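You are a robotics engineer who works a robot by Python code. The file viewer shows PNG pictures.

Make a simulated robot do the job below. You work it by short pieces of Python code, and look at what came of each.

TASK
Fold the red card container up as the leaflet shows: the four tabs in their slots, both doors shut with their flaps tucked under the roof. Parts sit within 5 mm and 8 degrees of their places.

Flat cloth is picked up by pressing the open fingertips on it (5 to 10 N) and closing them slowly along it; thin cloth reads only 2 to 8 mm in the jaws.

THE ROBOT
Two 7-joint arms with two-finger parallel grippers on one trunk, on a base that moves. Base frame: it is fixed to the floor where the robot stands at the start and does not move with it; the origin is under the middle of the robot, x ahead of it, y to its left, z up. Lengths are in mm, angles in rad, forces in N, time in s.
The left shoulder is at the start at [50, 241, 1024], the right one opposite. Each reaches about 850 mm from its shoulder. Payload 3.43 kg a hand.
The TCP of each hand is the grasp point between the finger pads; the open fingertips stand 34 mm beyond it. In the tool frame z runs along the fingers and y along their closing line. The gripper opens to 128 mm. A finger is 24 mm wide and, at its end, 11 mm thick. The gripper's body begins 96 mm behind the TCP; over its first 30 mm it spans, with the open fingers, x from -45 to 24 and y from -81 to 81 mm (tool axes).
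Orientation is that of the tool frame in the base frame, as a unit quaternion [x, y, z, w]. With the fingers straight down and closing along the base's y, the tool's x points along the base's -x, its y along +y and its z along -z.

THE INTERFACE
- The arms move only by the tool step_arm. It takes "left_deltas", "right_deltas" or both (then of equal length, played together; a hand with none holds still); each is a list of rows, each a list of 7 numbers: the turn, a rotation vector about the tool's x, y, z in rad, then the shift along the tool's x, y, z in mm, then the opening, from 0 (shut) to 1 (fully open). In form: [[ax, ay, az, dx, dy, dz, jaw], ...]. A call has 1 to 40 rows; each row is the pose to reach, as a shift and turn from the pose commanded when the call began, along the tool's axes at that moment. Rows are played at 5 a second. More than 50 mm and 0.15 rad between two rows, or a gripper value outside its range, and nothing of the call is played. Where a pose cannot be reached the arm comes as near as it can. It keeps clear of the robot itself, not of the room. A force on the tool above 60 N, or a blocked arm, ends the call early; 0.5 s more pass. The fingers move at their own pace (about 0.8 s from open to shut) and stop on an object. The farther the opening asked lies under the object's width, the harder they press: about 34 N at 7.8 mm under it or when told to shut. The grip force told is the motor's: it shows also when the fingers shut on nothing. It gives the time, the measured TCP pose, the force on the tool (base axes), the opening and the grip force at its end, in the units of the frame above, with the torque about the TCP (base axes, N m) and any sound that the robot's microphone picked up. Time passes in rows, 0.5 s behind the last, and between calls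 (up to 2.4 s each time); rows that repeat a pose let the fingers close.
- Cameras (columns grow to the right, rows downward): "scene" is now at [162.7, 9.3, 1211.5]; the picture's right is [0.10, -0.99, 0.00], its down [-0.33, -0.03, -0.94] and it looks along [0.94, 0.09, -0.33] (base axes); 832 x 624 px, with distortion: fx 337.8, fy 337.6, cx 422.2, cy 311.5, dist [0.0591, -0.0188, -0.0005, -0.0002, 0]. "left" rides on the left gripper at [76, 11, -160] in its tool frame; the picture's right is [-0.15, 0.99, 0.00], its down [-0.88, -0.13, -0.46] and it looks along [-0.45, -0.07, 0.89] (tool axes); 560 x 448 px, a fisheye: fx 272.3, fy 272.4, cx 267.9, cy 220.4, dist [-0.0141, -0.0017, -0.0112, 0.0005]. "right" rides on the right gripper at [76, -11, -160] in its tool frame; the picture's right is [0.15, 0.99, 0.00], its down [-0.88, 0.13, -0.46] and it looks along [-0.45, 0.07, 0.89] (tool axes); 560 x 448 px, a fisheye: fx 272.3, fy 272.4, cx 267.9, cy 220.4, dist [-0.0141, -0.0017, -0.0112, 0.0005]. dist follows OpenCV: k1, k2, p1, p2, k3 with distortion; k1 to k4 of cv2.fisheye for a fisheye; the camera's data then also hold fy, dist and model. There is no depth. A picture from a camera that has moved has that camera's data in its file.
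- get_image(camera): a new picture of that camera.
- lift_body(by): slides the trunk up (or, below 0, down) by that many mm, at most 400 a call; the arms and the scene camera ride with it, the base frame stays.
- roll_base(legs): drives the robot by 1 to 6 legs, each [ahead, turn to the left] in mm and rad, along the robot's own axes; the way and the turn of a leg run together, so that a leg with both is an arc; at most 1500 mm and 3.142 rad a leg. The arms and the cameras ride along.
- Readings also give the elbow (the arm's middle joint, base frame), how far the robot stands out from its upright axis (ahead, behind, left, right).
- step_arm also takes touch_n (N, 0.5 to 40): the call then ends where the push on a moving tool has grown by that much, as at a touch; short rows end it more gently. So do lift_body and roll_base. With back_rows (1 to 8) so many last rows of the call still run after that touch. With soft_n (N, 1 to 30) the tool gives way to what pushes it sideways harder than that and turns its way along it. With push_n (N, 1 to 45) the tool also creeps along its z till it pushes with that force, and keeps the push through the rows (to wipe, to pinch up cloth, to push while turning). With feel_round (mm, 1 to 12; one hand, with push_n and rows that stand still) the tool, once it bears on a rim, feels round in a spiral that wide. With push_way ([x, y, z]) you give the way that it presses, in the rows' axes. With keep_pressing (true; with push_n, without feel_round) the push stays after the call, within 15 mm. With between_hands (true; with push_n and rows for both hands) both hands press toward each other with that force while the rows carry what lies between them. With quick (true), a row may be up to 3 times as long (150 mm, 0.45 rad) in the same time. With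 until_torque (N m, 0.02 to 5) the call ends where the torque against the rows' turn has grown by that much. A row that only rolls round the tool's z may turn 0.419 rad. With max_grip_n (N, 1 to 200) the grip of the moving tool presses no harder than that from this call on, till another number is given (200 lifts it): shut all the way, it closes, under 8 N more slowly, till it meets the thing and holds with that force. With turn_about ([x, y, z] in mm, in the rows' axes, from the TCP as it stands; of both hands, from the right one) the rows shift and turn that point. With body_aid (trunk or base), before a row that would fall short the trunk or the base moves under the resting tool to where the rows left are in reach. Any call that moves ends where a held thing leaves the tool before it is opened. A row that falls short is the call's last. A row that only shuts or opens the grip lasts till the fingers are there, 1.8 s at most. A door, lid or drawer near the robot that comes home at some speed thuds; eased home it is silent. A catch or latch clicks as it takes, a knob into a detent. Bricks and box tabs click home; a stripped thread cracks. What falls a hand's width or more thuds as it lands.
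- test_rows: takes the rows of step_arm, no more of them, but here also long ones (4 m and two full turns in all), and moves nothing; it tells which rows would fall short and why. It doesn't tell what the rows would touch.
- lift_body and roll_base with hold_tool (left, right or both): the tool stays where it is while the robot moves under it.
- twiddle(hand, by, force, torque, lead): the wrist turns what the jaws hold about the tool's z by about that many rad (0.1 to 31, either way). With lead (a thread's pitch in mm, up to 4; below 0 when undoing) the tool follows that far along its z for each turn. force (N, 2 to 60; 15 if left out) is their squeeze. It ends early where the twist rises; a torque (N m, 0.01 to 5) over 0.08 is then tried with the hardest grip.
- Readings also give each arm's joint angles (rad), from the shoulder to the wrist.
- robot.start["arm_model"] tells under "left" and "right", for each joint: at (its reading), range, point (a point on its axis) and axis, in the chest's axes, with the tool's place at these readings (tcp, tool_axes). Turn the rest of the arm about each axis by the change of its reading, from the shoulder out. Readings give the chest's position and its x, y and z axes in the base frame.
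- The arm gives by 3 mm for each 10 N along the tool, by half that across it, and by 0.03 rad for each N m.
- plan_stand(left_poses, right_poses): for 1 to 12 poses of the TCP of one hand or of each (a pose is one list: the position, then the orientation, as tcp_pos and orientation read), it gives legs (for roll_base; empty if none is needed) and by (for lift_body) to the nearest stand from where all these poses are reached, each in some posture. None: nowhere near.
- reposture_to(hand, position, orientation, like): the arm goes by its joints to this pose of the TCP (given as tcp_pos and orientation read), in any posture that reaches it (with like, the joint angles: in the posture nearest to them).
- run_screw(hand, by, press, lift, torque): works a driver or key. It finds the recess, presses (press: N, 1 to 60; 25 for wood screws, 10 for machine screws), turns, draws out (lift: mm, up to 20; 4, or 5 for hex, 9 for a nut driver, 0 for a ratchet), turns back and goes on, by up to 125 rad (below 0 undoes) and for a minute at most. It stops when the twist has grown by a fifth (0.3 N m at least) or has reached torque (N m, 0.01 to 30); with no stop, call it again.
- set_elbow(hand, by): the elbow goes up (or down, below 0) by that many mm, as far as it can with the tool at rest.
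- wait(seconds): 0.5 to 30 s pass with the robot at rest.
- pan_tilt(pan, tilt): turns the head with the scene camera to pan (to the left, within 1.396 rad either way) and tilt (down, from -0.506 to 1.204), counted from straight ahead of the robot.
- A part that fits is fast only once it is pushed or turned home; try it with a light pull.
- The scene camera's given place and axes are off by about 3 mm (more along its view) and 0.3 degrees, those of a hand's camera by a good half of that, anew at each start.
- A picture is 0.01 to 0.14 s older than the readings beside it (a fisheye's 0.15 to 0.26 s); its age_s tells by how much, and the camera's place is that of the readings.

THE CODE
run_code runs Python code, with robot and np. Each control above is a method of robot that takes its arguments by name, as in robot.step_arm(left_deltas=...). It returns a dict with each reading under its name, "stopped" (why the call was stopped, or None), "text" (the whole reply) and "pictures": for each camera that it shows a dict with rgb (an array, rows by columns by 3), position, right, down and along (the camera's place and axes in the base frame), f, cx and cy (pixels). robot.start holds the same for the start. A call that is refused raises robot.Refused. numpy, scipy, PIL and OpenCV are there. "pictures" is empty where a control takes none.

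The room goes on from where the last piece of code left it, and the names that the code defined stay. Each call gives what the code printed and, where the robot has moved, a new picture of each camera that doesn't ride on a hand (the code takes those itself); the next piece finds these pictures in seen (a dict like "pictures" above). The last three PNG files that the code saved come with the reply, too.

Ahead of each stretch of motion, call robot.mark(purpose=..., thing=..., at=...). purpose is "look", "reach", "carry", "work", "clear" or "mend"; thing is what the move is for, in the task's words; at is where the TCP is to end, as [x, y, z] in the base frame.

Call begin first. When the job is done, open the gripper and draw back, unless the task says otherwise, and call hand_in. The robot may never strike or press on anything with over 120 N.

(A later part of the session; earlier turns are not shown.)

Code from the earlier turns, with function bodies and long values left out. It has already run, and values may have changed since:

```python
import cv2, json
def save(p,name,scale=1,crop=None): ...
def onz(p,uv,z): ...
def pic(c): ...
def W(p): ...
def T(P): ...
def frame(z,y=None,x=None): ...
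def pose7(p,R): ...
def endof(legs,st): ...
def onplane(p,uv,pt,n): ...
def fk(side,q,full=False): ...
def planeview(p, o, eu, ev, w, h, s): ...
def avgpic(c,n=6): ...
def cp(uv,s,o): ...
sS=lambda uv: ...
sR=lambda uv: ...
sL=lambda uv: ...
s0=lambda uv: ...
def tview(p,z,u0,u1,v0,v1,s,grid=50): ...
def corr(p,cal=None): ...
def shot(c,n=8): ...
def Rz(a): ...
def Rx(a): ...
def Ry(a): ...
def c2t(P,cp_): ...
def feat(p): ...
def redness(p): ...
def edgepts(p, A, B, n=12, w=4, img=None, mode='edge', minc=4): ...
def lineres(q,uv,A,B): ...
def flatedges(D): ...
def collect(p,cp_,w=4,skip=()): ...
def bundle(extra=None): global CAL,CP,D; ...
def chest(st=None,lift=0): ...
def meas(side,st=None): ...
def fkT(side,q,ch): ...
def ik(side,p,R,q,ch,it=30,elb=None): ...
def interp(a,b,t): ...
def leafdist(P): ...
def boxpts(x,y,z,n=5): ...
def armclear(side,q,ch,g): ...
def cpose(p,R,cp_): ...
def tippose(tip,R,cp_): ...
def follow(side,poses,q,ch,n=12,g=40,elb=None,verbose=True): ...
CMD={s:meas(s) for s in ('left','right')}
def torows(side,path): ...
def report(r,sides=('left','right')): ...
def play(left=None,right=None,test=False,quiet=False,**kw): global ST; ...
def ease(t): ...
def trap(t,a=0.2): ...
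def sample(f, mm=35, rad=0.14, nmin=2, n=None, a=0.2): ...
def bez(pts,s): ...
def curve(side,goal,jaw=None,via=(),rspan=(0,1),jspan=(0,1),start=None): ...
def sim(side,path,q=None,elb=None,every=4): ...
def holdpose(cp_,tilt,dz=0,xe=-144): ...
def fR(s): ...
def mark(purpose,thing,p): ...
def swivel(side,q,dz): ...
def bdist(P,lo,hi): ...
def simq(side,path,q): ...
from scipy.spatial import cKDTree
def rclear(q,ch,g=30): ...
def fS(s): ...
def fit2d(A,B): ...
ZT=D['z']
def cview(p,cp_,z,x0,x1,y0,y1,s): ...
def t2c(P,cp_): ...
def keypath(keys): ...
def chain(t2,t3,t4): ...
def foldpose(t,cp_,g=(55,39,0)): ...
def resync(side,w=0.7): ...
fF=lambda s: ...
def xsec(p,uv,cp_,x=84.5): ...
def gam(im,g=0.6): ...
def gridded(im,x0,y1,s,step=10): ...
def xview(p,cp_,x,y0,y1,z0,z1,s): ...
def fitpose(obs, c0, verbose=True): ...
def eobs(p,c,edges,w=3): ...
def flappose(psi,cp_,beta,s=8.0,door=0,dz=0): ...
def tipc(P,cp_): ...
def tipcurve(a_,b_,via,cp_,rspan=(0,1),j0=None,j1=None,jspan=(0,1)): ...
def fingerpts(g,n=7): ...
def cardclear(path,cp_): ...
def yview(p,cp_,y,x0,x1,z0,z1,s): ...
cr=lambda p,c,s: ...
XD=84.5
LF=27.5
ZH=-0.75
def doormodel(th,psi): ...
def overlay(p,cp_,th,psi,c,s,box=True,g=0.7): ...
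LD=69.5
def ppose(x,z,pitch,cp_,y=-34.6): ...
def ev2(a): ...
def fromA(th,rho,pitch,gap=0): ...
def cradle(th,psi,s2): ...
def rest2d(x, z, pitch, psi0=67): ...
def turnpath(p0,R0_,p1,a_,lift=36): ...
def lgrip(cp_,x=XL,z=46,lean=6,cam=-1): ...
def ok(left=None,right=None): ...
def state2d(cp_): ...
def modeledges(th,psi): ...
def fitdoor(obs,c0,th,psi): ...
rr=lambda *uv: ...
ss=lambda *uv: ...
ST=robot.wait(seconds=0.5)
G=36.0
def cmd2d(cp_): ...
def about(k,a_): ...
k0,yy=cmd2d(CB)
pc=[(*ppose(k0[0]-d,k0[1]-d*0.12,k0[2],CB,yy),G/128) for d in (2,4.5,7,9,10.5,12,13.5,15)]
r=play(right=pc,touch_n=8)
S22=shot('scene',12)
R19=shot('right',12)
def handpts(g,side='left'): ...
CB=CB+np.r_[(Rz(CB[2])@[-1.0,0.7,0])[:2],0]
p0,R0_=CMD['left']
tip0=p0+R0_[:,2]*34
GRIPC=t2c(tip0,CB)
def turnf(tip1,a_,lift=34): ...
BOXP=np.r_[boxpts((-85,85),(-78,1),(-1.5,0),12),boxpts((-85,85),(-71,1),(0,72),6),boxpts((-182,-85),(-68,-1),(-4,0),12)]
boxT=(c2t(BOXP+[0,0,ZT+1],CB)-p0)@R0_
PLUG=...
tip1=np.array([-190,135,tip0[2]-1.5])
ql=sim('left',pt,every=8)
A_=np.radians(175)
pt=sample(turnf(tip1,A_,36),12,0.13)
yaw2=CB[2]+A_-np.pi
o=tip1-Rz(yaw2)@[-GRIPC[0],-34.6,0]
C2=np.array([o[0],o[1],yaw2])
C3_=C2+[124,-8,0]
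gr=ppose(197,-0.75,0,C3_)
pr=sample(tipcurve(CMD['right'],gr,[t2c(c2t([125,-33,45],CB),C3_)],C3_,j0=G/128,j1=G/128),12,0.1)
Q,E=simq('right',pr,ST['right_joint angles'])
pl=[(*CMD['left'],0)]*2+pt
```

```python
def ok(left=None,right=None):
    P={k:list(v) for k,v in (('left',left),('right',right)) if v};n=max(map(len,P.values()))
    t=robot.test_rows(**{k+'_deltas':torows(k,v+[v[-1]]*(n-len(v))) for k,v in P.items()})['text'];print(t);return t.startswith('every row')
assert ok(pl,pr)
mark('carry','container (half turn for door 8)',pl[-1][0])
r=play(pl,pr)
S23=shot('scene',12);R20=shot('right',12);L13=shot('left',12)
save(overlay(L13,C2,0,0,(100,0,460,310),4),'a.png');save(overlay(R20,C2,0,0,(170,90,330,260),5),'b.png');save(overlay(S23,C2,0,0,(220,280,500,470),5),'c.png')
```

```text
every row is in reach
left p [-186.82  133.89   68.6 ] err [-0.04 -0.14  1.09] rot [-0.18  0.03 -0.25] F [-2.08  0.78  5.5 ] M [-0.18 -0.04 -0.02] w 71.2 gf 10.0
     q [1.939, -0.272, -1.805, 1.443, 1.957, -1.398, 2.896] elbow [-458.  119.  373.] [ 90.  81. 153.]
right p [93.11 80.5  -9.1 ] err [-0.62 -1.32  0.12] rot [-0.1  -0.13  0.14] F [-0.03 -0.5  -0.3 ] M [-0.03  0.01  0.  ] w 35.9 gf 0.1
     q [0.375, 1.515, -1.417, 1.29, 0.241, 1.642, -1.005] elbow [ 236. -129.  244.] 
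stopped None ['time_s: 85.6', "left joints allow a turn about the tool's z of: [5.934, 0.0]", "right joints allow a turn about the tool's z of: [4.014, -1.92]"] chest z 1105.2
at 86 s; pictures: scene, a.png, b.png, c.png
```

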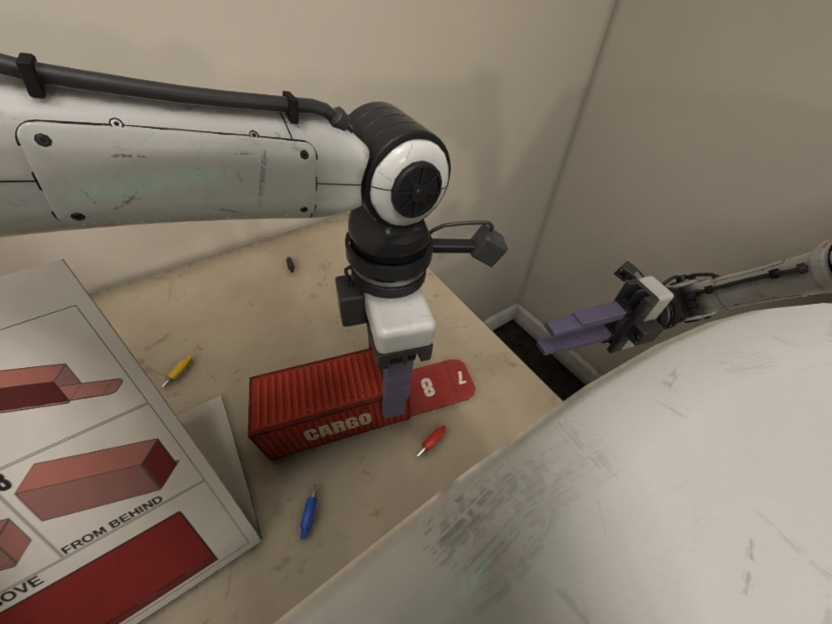

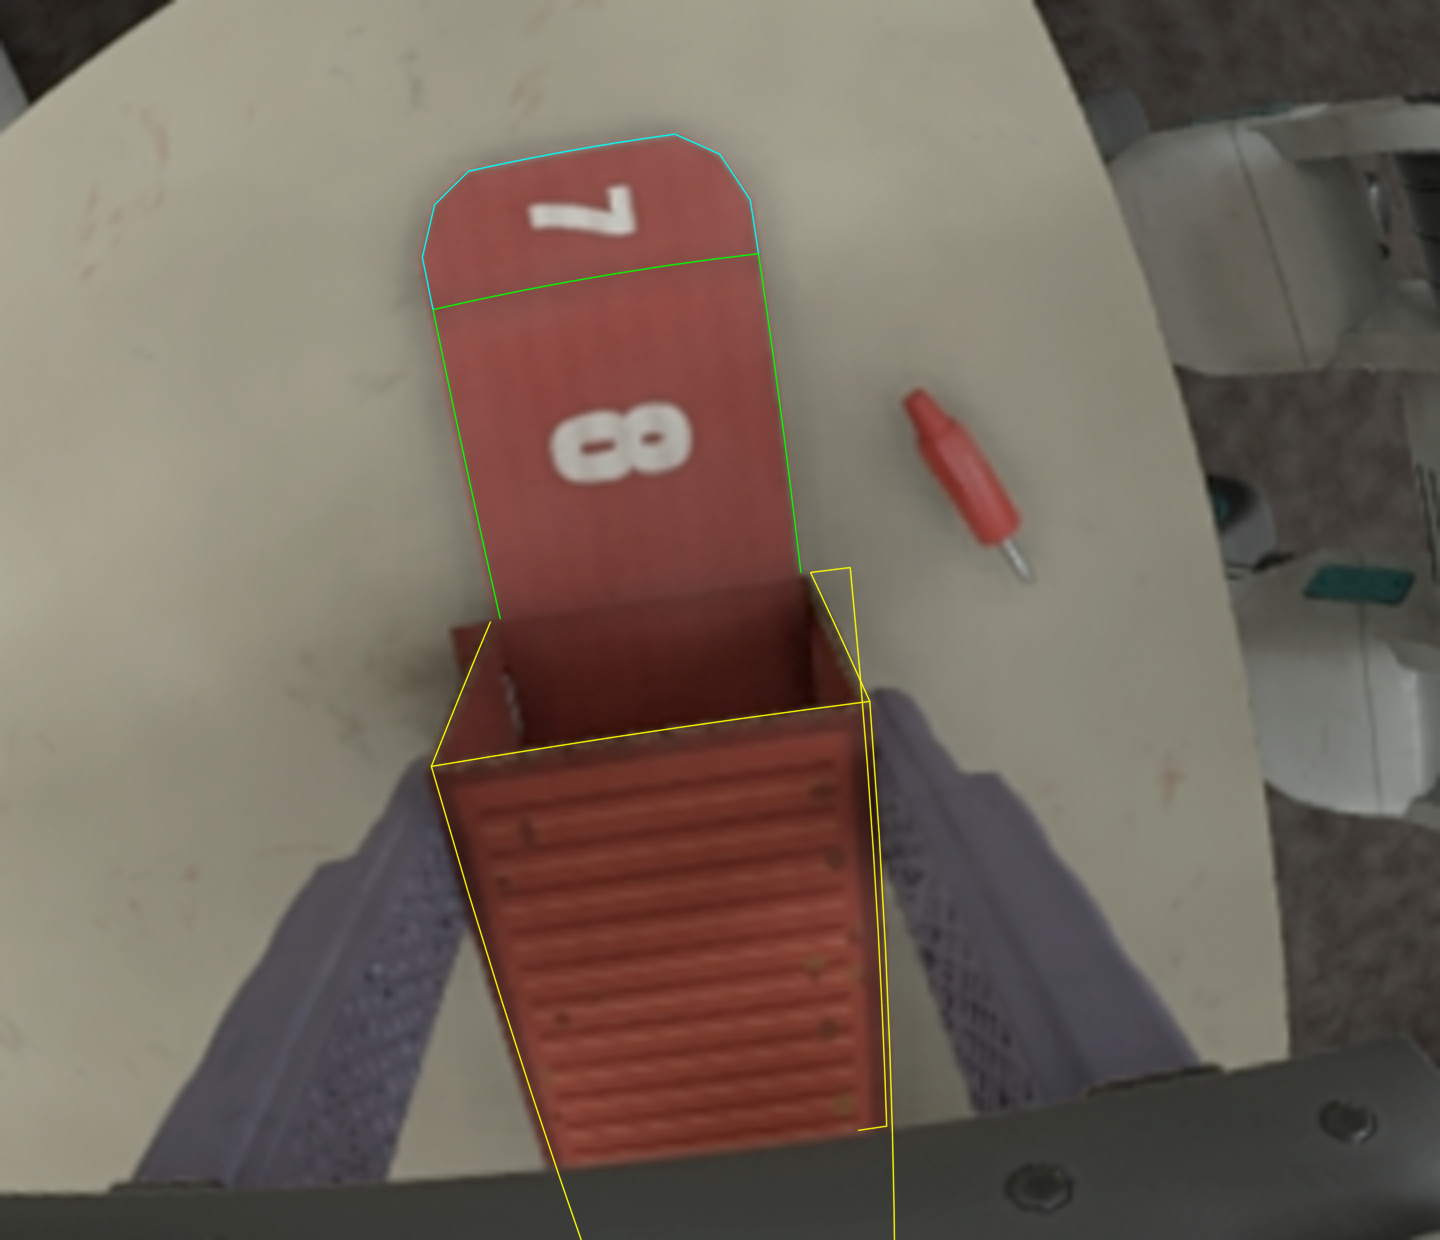

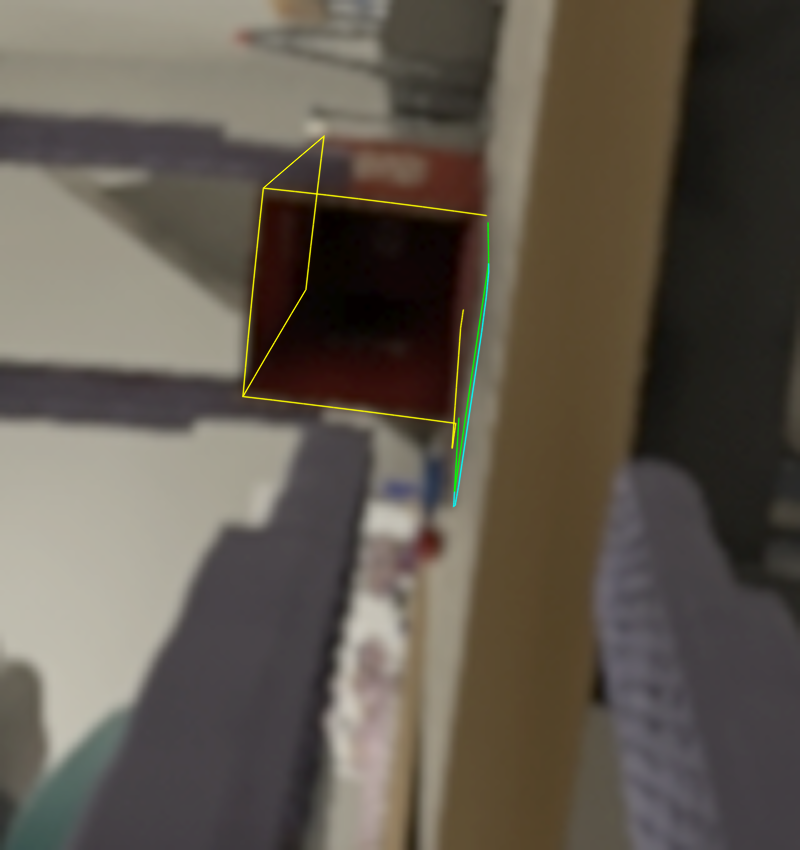

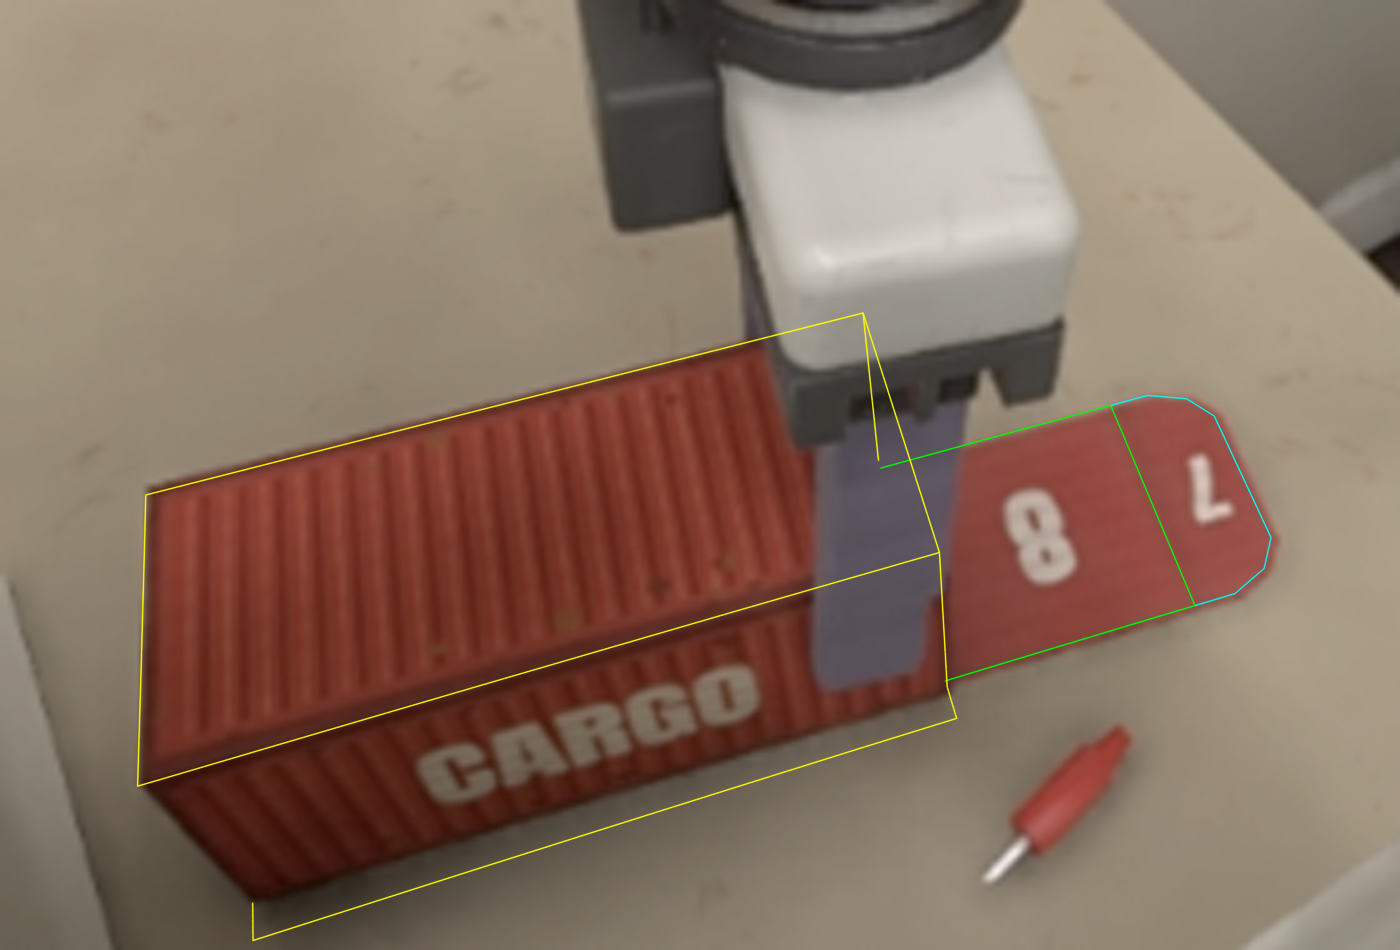

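```python
g=lgrip(C2,-42,45,0,1)
st_=(CMD['left'][0]+[0,0,1],CMD['left'][1],94/128)
pg=[(*CMD['left'],94/128)]+sample(curve('left',g,start=st_),20,0.1)
Q,E=simq('left',pg,ST['left_joint angles']);c=np.min([armclear('left',x,chest(),96) for x in Q],0);print(c)
assert c.min()>25 and ok(pg)
mark('reach','container (far end)',g[0])
r=play(left=pg+[(*g,0)],max_grip_n=12)
assert 68<r['left_gripper_width']<74
resync('left',0.6)
p0,R0_=CMD['left'];d=np.r_[(C3_-C2)[:2],0]
ps=sample(curve('left',(p0+d,R0_),0,via=[p0+[0,0,16],p0+d+[0,0,16]]),18,0.1)
assert ok(ps)
mark('carry','container (door 8 over the table end)',ps[-1][0])
r=play(left=ps)
S24=shot('scene',12);R21=shot('right',12);L14=shot('left',12)
save(overlay(L14,C3_,0,0,(140,0,420,230),5),'a.png');save(overlay(R21,C3_,0,0,(170,90,330,260),6),'b.png');save(overlay(S24,C3_,0,0,(330,280,610,450),5),'c.png')
```

```text
[86.15 35.67 32.42]
every row is in reach
left p [-292.88  163.14   70.4 ] err [ 0.08 -0.98 -0.13] rot [ 0.13 -0.1  -0.22] F [-0.42  0.44 -0.1 ] M [0. 0. 0.] w 71.2 gf 10.1
     q [1.941, 0.14, -1.838, 1.775, 1.897, -1.3, 2.817] elbow [-583.  133.  379.] [86. 37. 33.]
stopped None ['time_s: 90.7', "left joints allow a turn about the tool's z of: [5.76, -0.698]"] chest z 1104.8
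every row is in reach
left p [-169.83  157.09   70.6 ] err [-0.91  1.55  0.15] rot [ 0.03  0.08 -0.09] F [ 0.06 -0.44 -0.4 ] M [ 0.04 -0.    0.  ] w 71.2 gf 9.8
     q [1.894, -0.251, -1.787, 1.367, 1.946, -1.358, 2.819] elbow [-462.  127.  363.] [ 77.  66. 156.]
stopped None ['time_s: 93.1', "left joints allow a turn about the tool's z of: [5.76, -0.175]"] chest z 1105.0
at 93 s; pictures: scene, a.png, b.png, c.png
```

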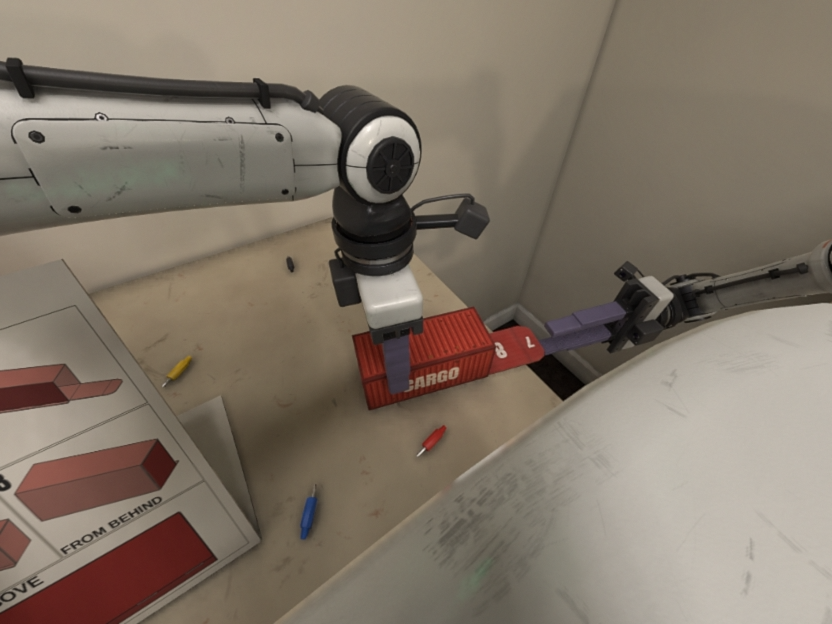

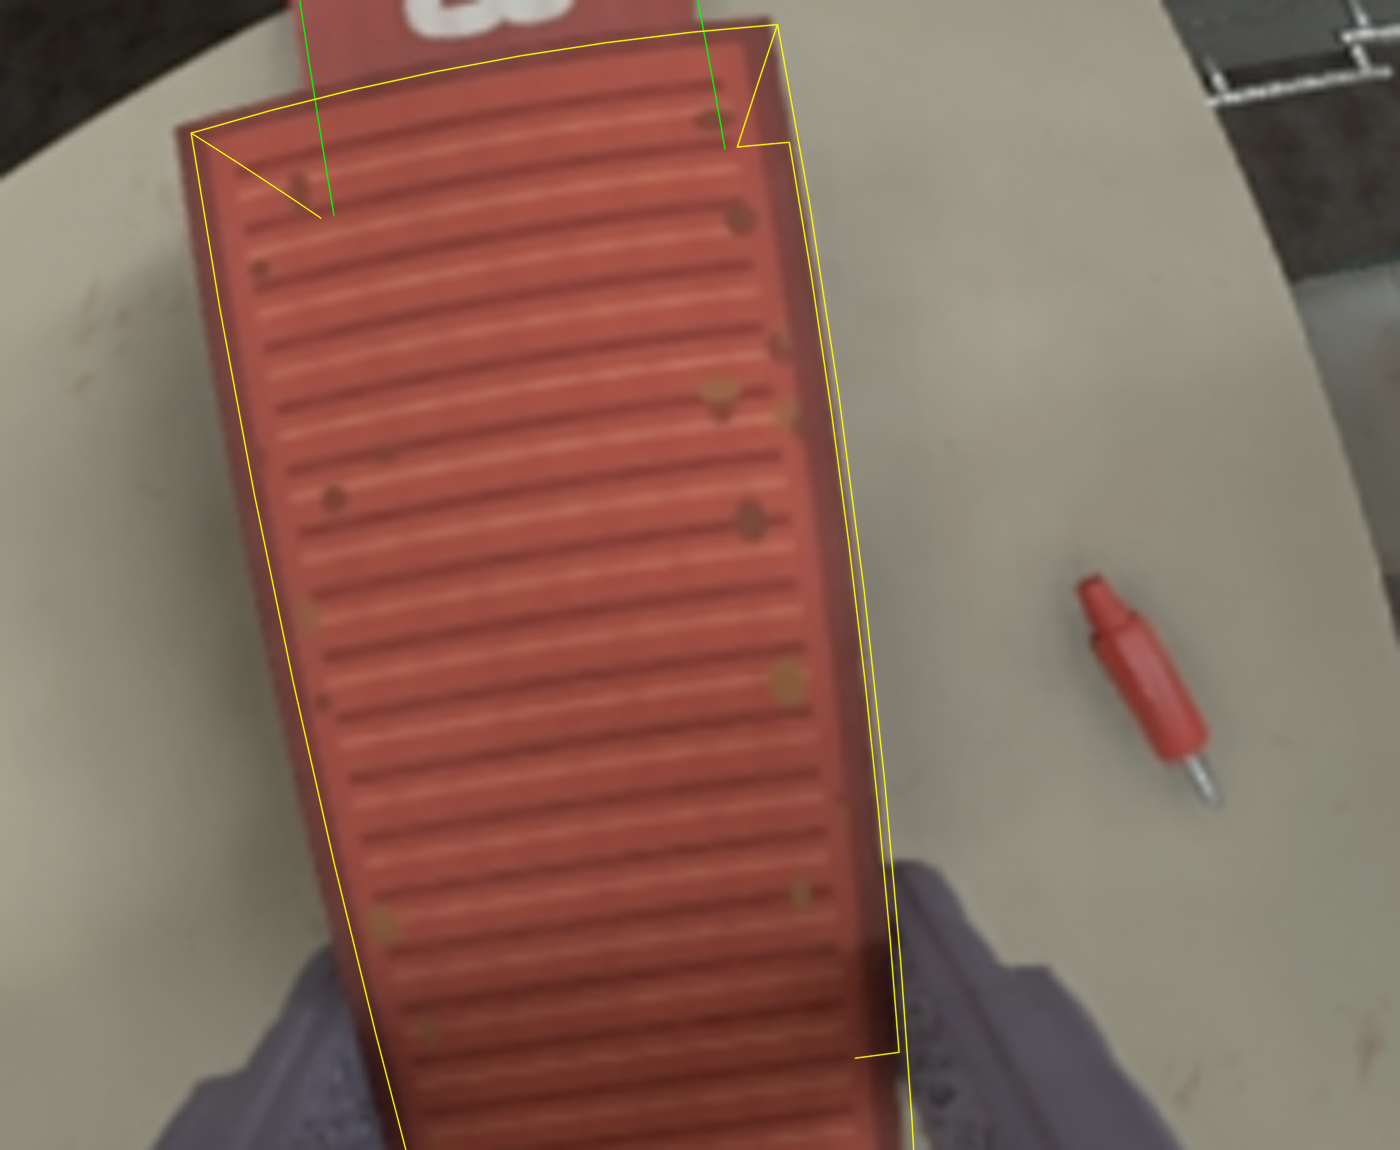

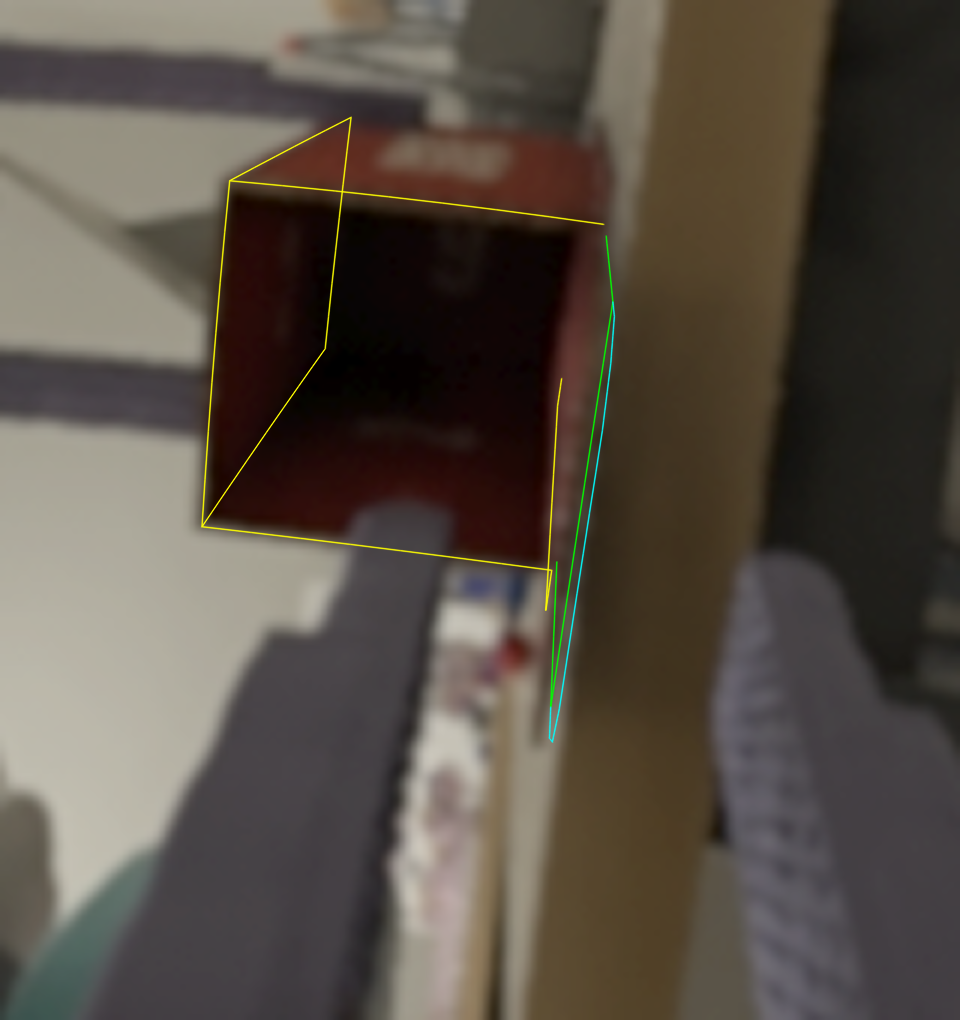

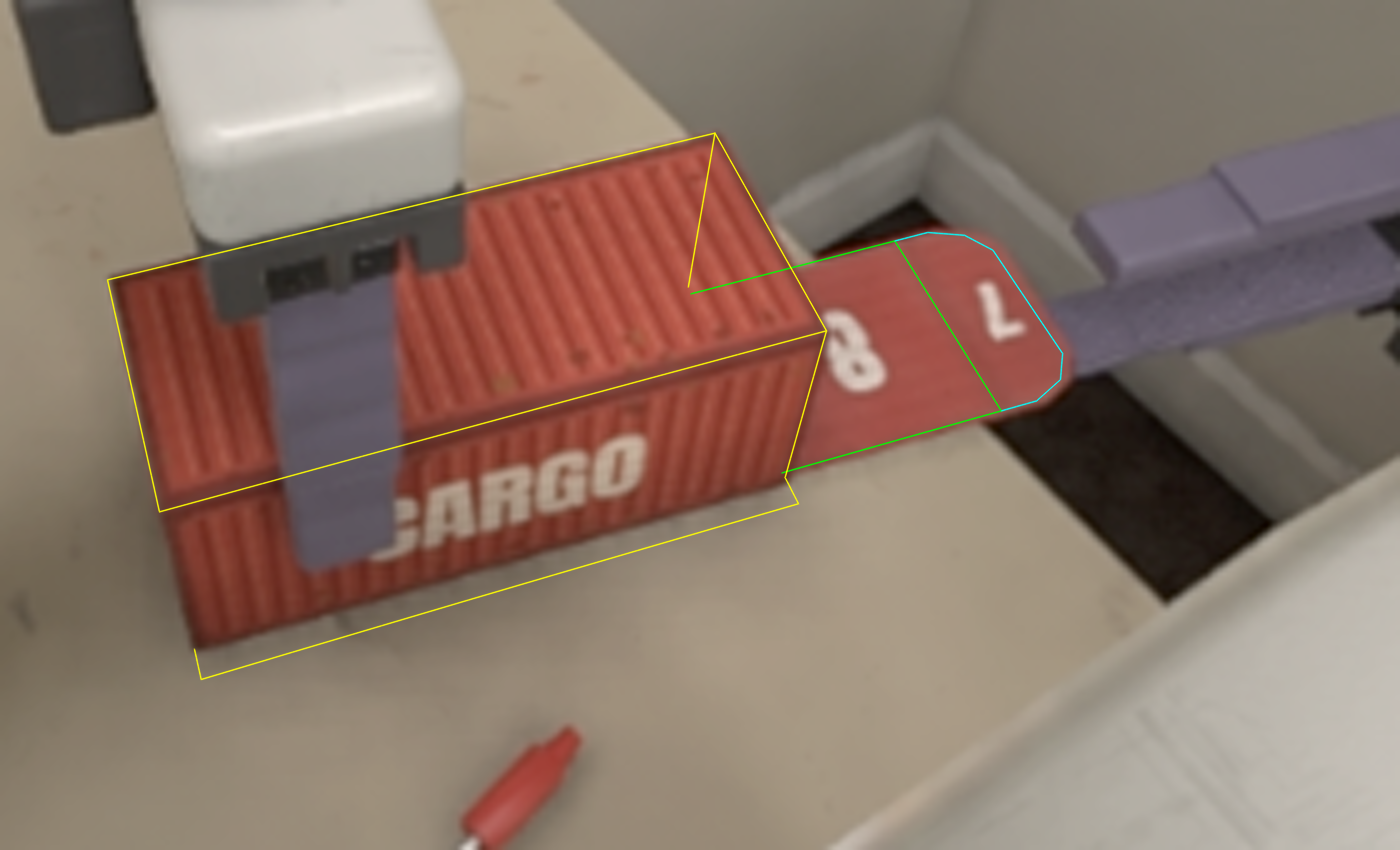

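```python
CD=C3_+np.r_[(Rz(C3_[2])@[0.5,0.5,0])[:2],0]
pL,RL=meas('left');HL=cKDTree(handpts(71,'left')@RL.T+pL)
for psi in (95,98,100,102):
    p,R=flappose(psi,CD,0,8.5,dz=1.2);print(psi,HL.query(handpts(36,'right')@R.T+p)[0].min().round())
g=flappose(0,CD,0,8.5,dz=1.2);print('lower finger corner',g[0]+g[1]@[-12,0,34])
resync('right',0.6)
p1=sample(curve('right',g,24/128),14,0.1)
p2=sample(lambda s:(*flappose(99*s,CD,0,8.5,dz=1.2),0),20,0.12)
Q,E=simq('right',p1+p2,ST['right_joint angles']);print(E.max(),min(rclear(x,chest()) for x in Q),Q[-1]);ok(right=p1+p2)
def flapclear(k,psi0):
    th,psi,tip,A,B,d=rest2d(*k,psi0);K=np.array([XD,ZH])+LD*ev2(th);P=K+np.linspace(0,LF,56)[:,None]*ev2(th+psi0)
    loc=np.c_[(P-B)@ev2(k[2]),(P-B)@ev2(k[2]+90)];dd=np.linalg.norm(np.minimum(loc,0),axis=1)-np.maximum(0,loc.min(1))
    return dd.min()-0.75,np.argmin(dd)*0.5
C1=keypath([fromA(0,61,0,4),fromA(15,63,0),fromA(30,63,0),fromA(43,63,0),fromA(54,58,-2),cradle(62,56,21),cradle(62.5,75,19),cradle(63,90,18),cradle(63,104,18)])
for s in np.linspace(0,1,21):
    th,psi,tip,A,B,d=rest2d(*C1(s),58);print(C1(s),'th %.1f psi %.1f'%(th,psi),'tip',tip,'s2 %.1f'%d,np.round(flapclear(C1(s),58),1))
P=ppose(*C1(0),CD);print('finger corner',P[0]+P[1]@[-12,0,34])
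R21b=shot('right',30);save(cv2.resize(np.clip(gam(R21b['rgb'],0.6)[115:190,200:275].astype(float)*2.5,0,255).astype(np.uint8),None,fx=12,fy=12,interpolation=cv2.INTER_CUBIC),'a.png')
```

```text
95 35.0
98 21.0
100 12.0
102 3.0
lower finger corner [25.65 89.13 -8.02]
8.154521622361222e-05 22.864274337720026 [-0.41  2.57  0.03  2.35 -1.19  0.76  1.14]
every row is in reach
[145.5  12.5   0. ] th 0.0 psi 58.0 tip [168.57  22.57] s2 32.4 [ 7.2 27.5]
[145.53  17.24   0.  ] th 0.7 psi 58.0 tip [168.28  23.59] s2 36.2 [10.9 27.5]
[145.54  21.89   0.  ] th 5.1 psi 58.0 tip [166.19  29.88] s2 35.5 [ 9.3 27.5]
[145.55  26.47   0.  ] th 9.3 psi 58.0 tip [163.71  35.83] s2 34.8 [ 7.9 27.5]
[145.55  30.96   0.  ] th 13.3 psi 58.0 tip [160.92  41.35] s2 34.3 [ 6.9 27.5]
[145.28  35.39   0.  ] th 17.3 psi 58.0 tip [157.84  46.51] s2 33.9 [ 6.1 27.5]
[143.84  39.76   0.  ] th 21.4 psi 58.0 tip [154.22  51.7 ] s2 33.5 [ 5.3 27.5]
[141.69  44.02   0.  ] th 25.8 psi 58.0 tip [150.07  56.8 ] s2 33.0 [ 4.5 27.5]
[139.43  48.11   0.  ] th 30.0 psi 58.0 tip [145.64  61.49] s2 32.5 [ 3.9 27.5]
[137.15  52.29   0.  ] th 34.3 psi 58.0 tip [140.78  65.92] s2 32.2 [ 3.6 27.5]
[134.48  56.35   0.  ] th 38.7 psi 58.0 tip [135.52  70.03] s2 31.9 [ 3.6 27.5]
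[131.42  59.44   0.  ] th 42.6 psi 58.0 tip [130.54  73.36] s2 31.4 [ 3.4 27.5]
[127.62  61.6   -0.54] th 46.6 psi 58.0 tip [125.3   76.37] s2 30.2 [ 3.3 27.5]
[123.13  63.27  -1.62] th 51.1 psi 58.0 tip [119.17  79.31] s2 28.3 [ 4.1 27.5]
[118.68  63.69  -1.94] th 54.9 psi 58.0 tip [113.77  81.44] s2 26.1 [ 4.4 25.5]
[114.03  63.14  -0.84] th 58.3 psi 58.0 tip [108.89  83.02] s2 23.8 [ 3.3 23.5]
[109.74  62.03   0.9 ] th 61.2 psi 58.0 tip [104.63  84.14] s2 21.7 [ 1.5 21.5]
[106.66  59.9    2.76] th 62.5 psi 62.0 tip [100.96  83.57] s2 20.1 [-1.1 20.5]
[104.2   56.04   4.21] th 62.5 psi 76.0 tip [95.92 79.12] s2 18.9 [-4.5 20. ]
[101.76  52.12   4.39] th 63.0 psi 89.8 tip [91.6  73.74] s2 18.0 [-7.2 18.5]
[99.85 47.99  3.73] th 63.0 psi 104.0 tip [89.26 67.36] s2 18.0 [-10.  17.]
finger corner [ 8.81 93.89  4.03]
at 93 s; pictures: scene, a.png
```

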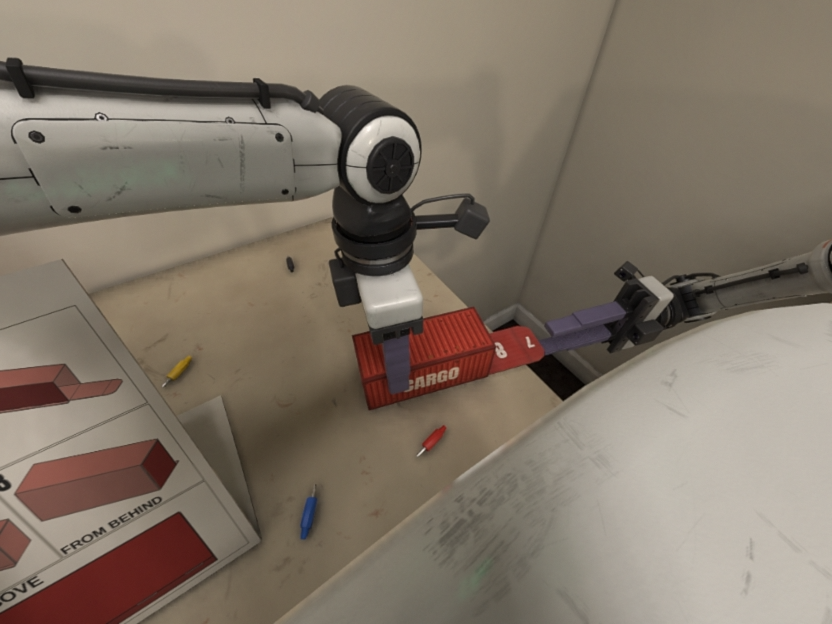

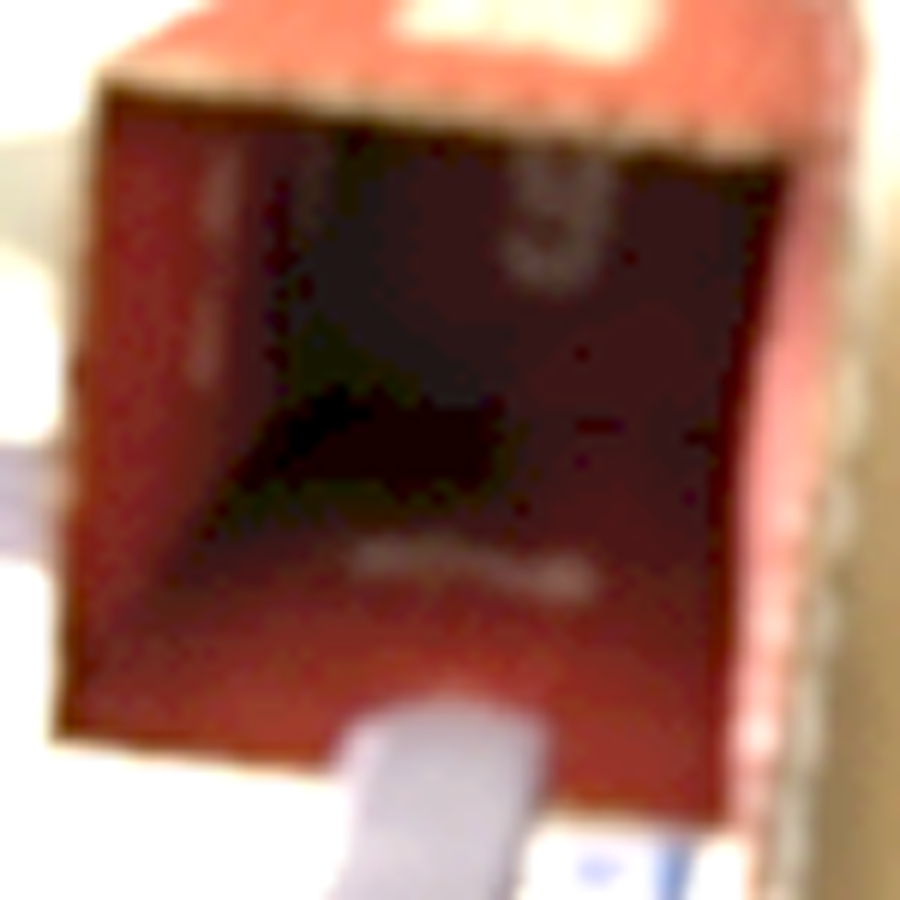

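```python
print('table edge',T(onz(corr(S24),cp([(990,428),(1165,603)],5,(330,280)),830+ZT-1.5)))
mark('reach','flap 7',g[0])
r=play(right=p1+[(*g,0)]);report(r,['left'])
assert not r['stopped'] and np.linalg.norm(r['right_contact_force'])<5
p2=sample(lambda s:(*flappose(98*s,CD,0,8.5,dz=1.2),0),20,0.12)
assert ok(right=p2)
mark('work','flap 7',p2[-1][0])
r=play(right=p2);report(r,['left'])
S25=shot('scene',10);R22=shot('right',10)
save(overlay(R22,CD,1,97,(110,100,330,290),5),'b.png');save(overlay(S25,CD,1,97,(400,120,620,400),4),'c.png')
```

```text
table edge [[ 4.19 68.67 -9.97]
 [ 3.5   4.47 -9.97]]
right p [62.   91.16 -7.7 ] err [ 0.37 -0.27  0.32] rot [-0.05 -0.07  0.17] F [-0.3   0.28 -0.5 ] M [0.02 0.02 0.  ] w 0.9 gf 34.1
     q [0.384, 1.527, -1.4, 1.412, 0.237, 1.531, -1.005] elbow [ 234. -130.  244.] 
stopped None ['time_s: 94.6', "right joints allow a turn about the tool's z of: [4.014, -1.92]"] chest z 1105.0
left p [-169.85  156.95   70.6 ] err [-0.94  1.41  0.15] rot [ 0.05 -0.04 -0.09] F [-0.11  0.53  0.1 ] M [-0.   -0.04  0.05] w 71.2 gf 10.4
     q [1.895, -0.25, -1.787, 1.368, 1.944, -1.356, 2.819] elbow [-464.  125.  366.] [ 77.  66. 156.]
stopped None ['time_s: 94.6', "right joints allow a turn about the tool's z of: [4.014, -1.92]"] chest z 1105.0
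every row is in reach
right p [ 15.25 103.29  34.  ] err [ 0.21 -1.3  -0.07] rot [-0.18 -0.23 -0.12] F [ 1.39 -0.28  0.1 ] M [-0.09 -0.02 -0.06] w 0.9 gf 33.8
     q [-0.393, 2.552, 0.01, 2.36, -1.185, 0.752, 1.127] elbow [ 98. -29. 507.] 
stopped None ['time_s: 98.7', "right joints allow a turn about the tool's z of: [1.745, -4.189]"] chest z 1104.3
left p [-170.08  156.56   70.5 ] err [-1.16  1.03  0.05] rot [ 0.03  0.08 -0.09] F [-0.92 -0.61 -0.6 ] M [ 0.06  0.14 -0.11] w 71.2 gf 9.8
     q [1.892, -0.251, -1.789, 1.368, 1.946, -1.356, 2.819] elbow [-463.  125.  363.] [ 75.  64. 156.]
stopped None ['time_s: 98.7', "right joints allow a turn about the tool's z of: [1.745, -4.189]"] chest z 1104.3
at 99 s; pictures: scene, b.png, c.png
```

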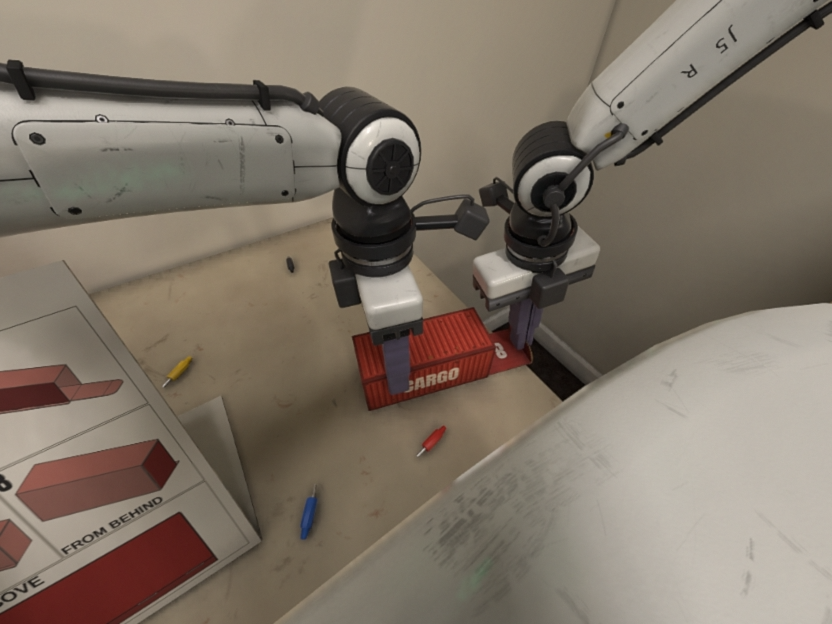

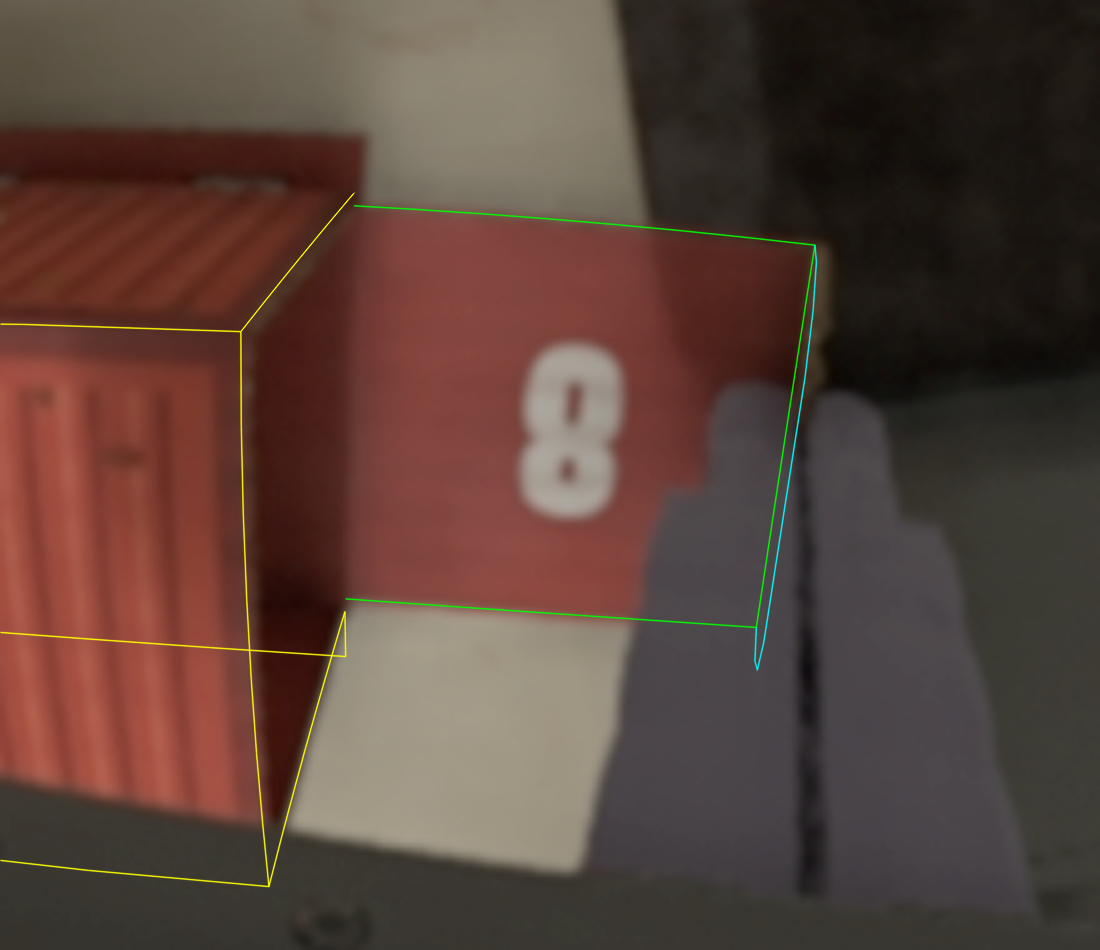

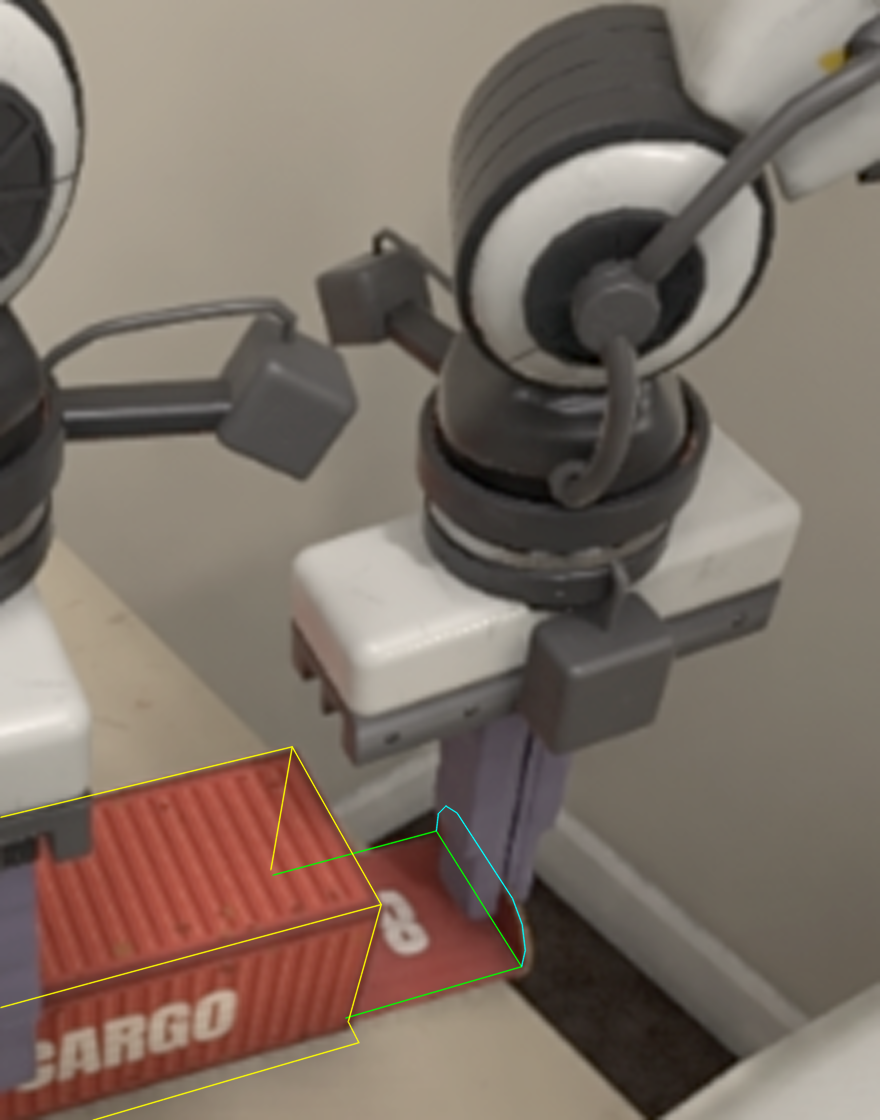

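```python
k0,yy=cmd2d(CD);print(k0,yy)
SW=keypath([k0,(156.5,11,70),(157,12,35),(153.5,13,10),fromA(0,63,0,3)])
C1=keypath([fromA(0,63,0,3),fromA(15,63,0),fromA(30,63,0),fromA(43,63,0),fromA(54,58,-2),cradle(62,56,21),cradle(62.5,75,19),cradle(63,90,18),cradle(63,103,18)])
pr=sample(lambda s:(*ppose(*SW(s),CD),G/128),15,0.12)
pc=sample(lambda s:(*ppose(*C1(s),CD),G/128),7,0.06)
path=[(*CMD['right'],G/128)]+pr
Q,E=simq('right',path+pc,ST['right_joint angles']);c=min(rclear(x,chest()) for x in Q);print(E.max(),c,Q[-1])
assert c>15 and ok(right=path+pc)
mark('reach','underside of door 8',pr[-1][0])
r=play(right=path)
assert not r['stopped'] and np.linalg.norm(r['right_contact_force'])<3 and rclear(r['right_joint angles'],chest())>12
mark('work','door 8 and flap 7',pc[-1][0])
r=play(right=pc);report(r,['left'])
S26=shot('scene',12);R23=shot('right',12);L15=shot('left',12)
s_=state2d(CD);m=rest2d(*s_,58);print(s_,m)
save(np.hstack([overlay(R23,CD,m[0],m[1],(190,90,330,260),6),cr(R23,(190,90,330,260),6)]),'b.png')
save(np.hstack([overlay(S26,CD,m[0],m[1],(455,285,535,385),10),cr(S26,(455,285,535,385),10)]),'c.png')
save(overlay(L15,CD,m[0],m[1],(140,0,340,70),6),'a.png')
```

```text
[153.32   8.87  98.  ] -34.6
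9.766969450888413e-05 29.950188145275114 [ 0.76  1.68 -1.61  1.77  0.18  1.23 -0.88]
every row is in reach
right p [47.42 95.75  3.7 ] err [ 0.7   0.11 -1.33] rot [-0.05 -0.07 -0.04] F [-0.03 -0.14 -0.1 ] M [-0.   -0.01 -0.01] w 35.7 gf 0.1
     q [0.677, 1.564, -1.67, 1.501, 0.244, 1.471, -0.997] elbow [ 239. -133.  256.] 
stopped None ['time_s: 103.2', "right joints allow a turn about the tool's z of: [4.014, -1.92]"] chest z 1104.1
right p [  1.94 107.41  41.6 ] err [ 1.03 -1.18 -0.51] rot [ 0.11  0.07 -0.11] F [ 0.22 -1.41  2.1 ] M [0.   0.09 0.  ] w 36.2 gf 0.2
     q [0.717, 1.681, -1.569, 1.772, 0.185, 1.239, -0.883] elbow [ 241. -154.  283.] 
stopped None ['time_s: 106.6', "right joints allow a turn about the tool's z of: [3.84, -2.094]"] chest z 1104.1
left p [-169.8   156.51   70.8 ] err [-0.88  0.97  0.35] rot [-0.13  0.4  -0.09] F [-1.55  0.17  0.3 ] M [-0.01  0.09  0.04] w 71.2 gf 10.1
     q [1.895, -0.255, -1.787, 1.365, 1.946, -1.361, 2.819] elbow [-463.  123.  365.] [ 76.  65. 157.]
stopped None ['time_s: 106.6', "right joints allow a turn about the tool's z of: [3.84, -2.094]"] chest z 1104.1
(np.float64(101.28578216166264), np.float64(47.845207175132536), np.float64(3.744233522621374)) (np.float64(60.826073748093435), np.float64(103.59121656264772), array([91.89, 67.32]), array([102.46,  29.88]), array([100.11,  65.81]), np.float64(19.18922129546226))
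at 107 s; pictures: scene, b.png, c.png, a.png
```

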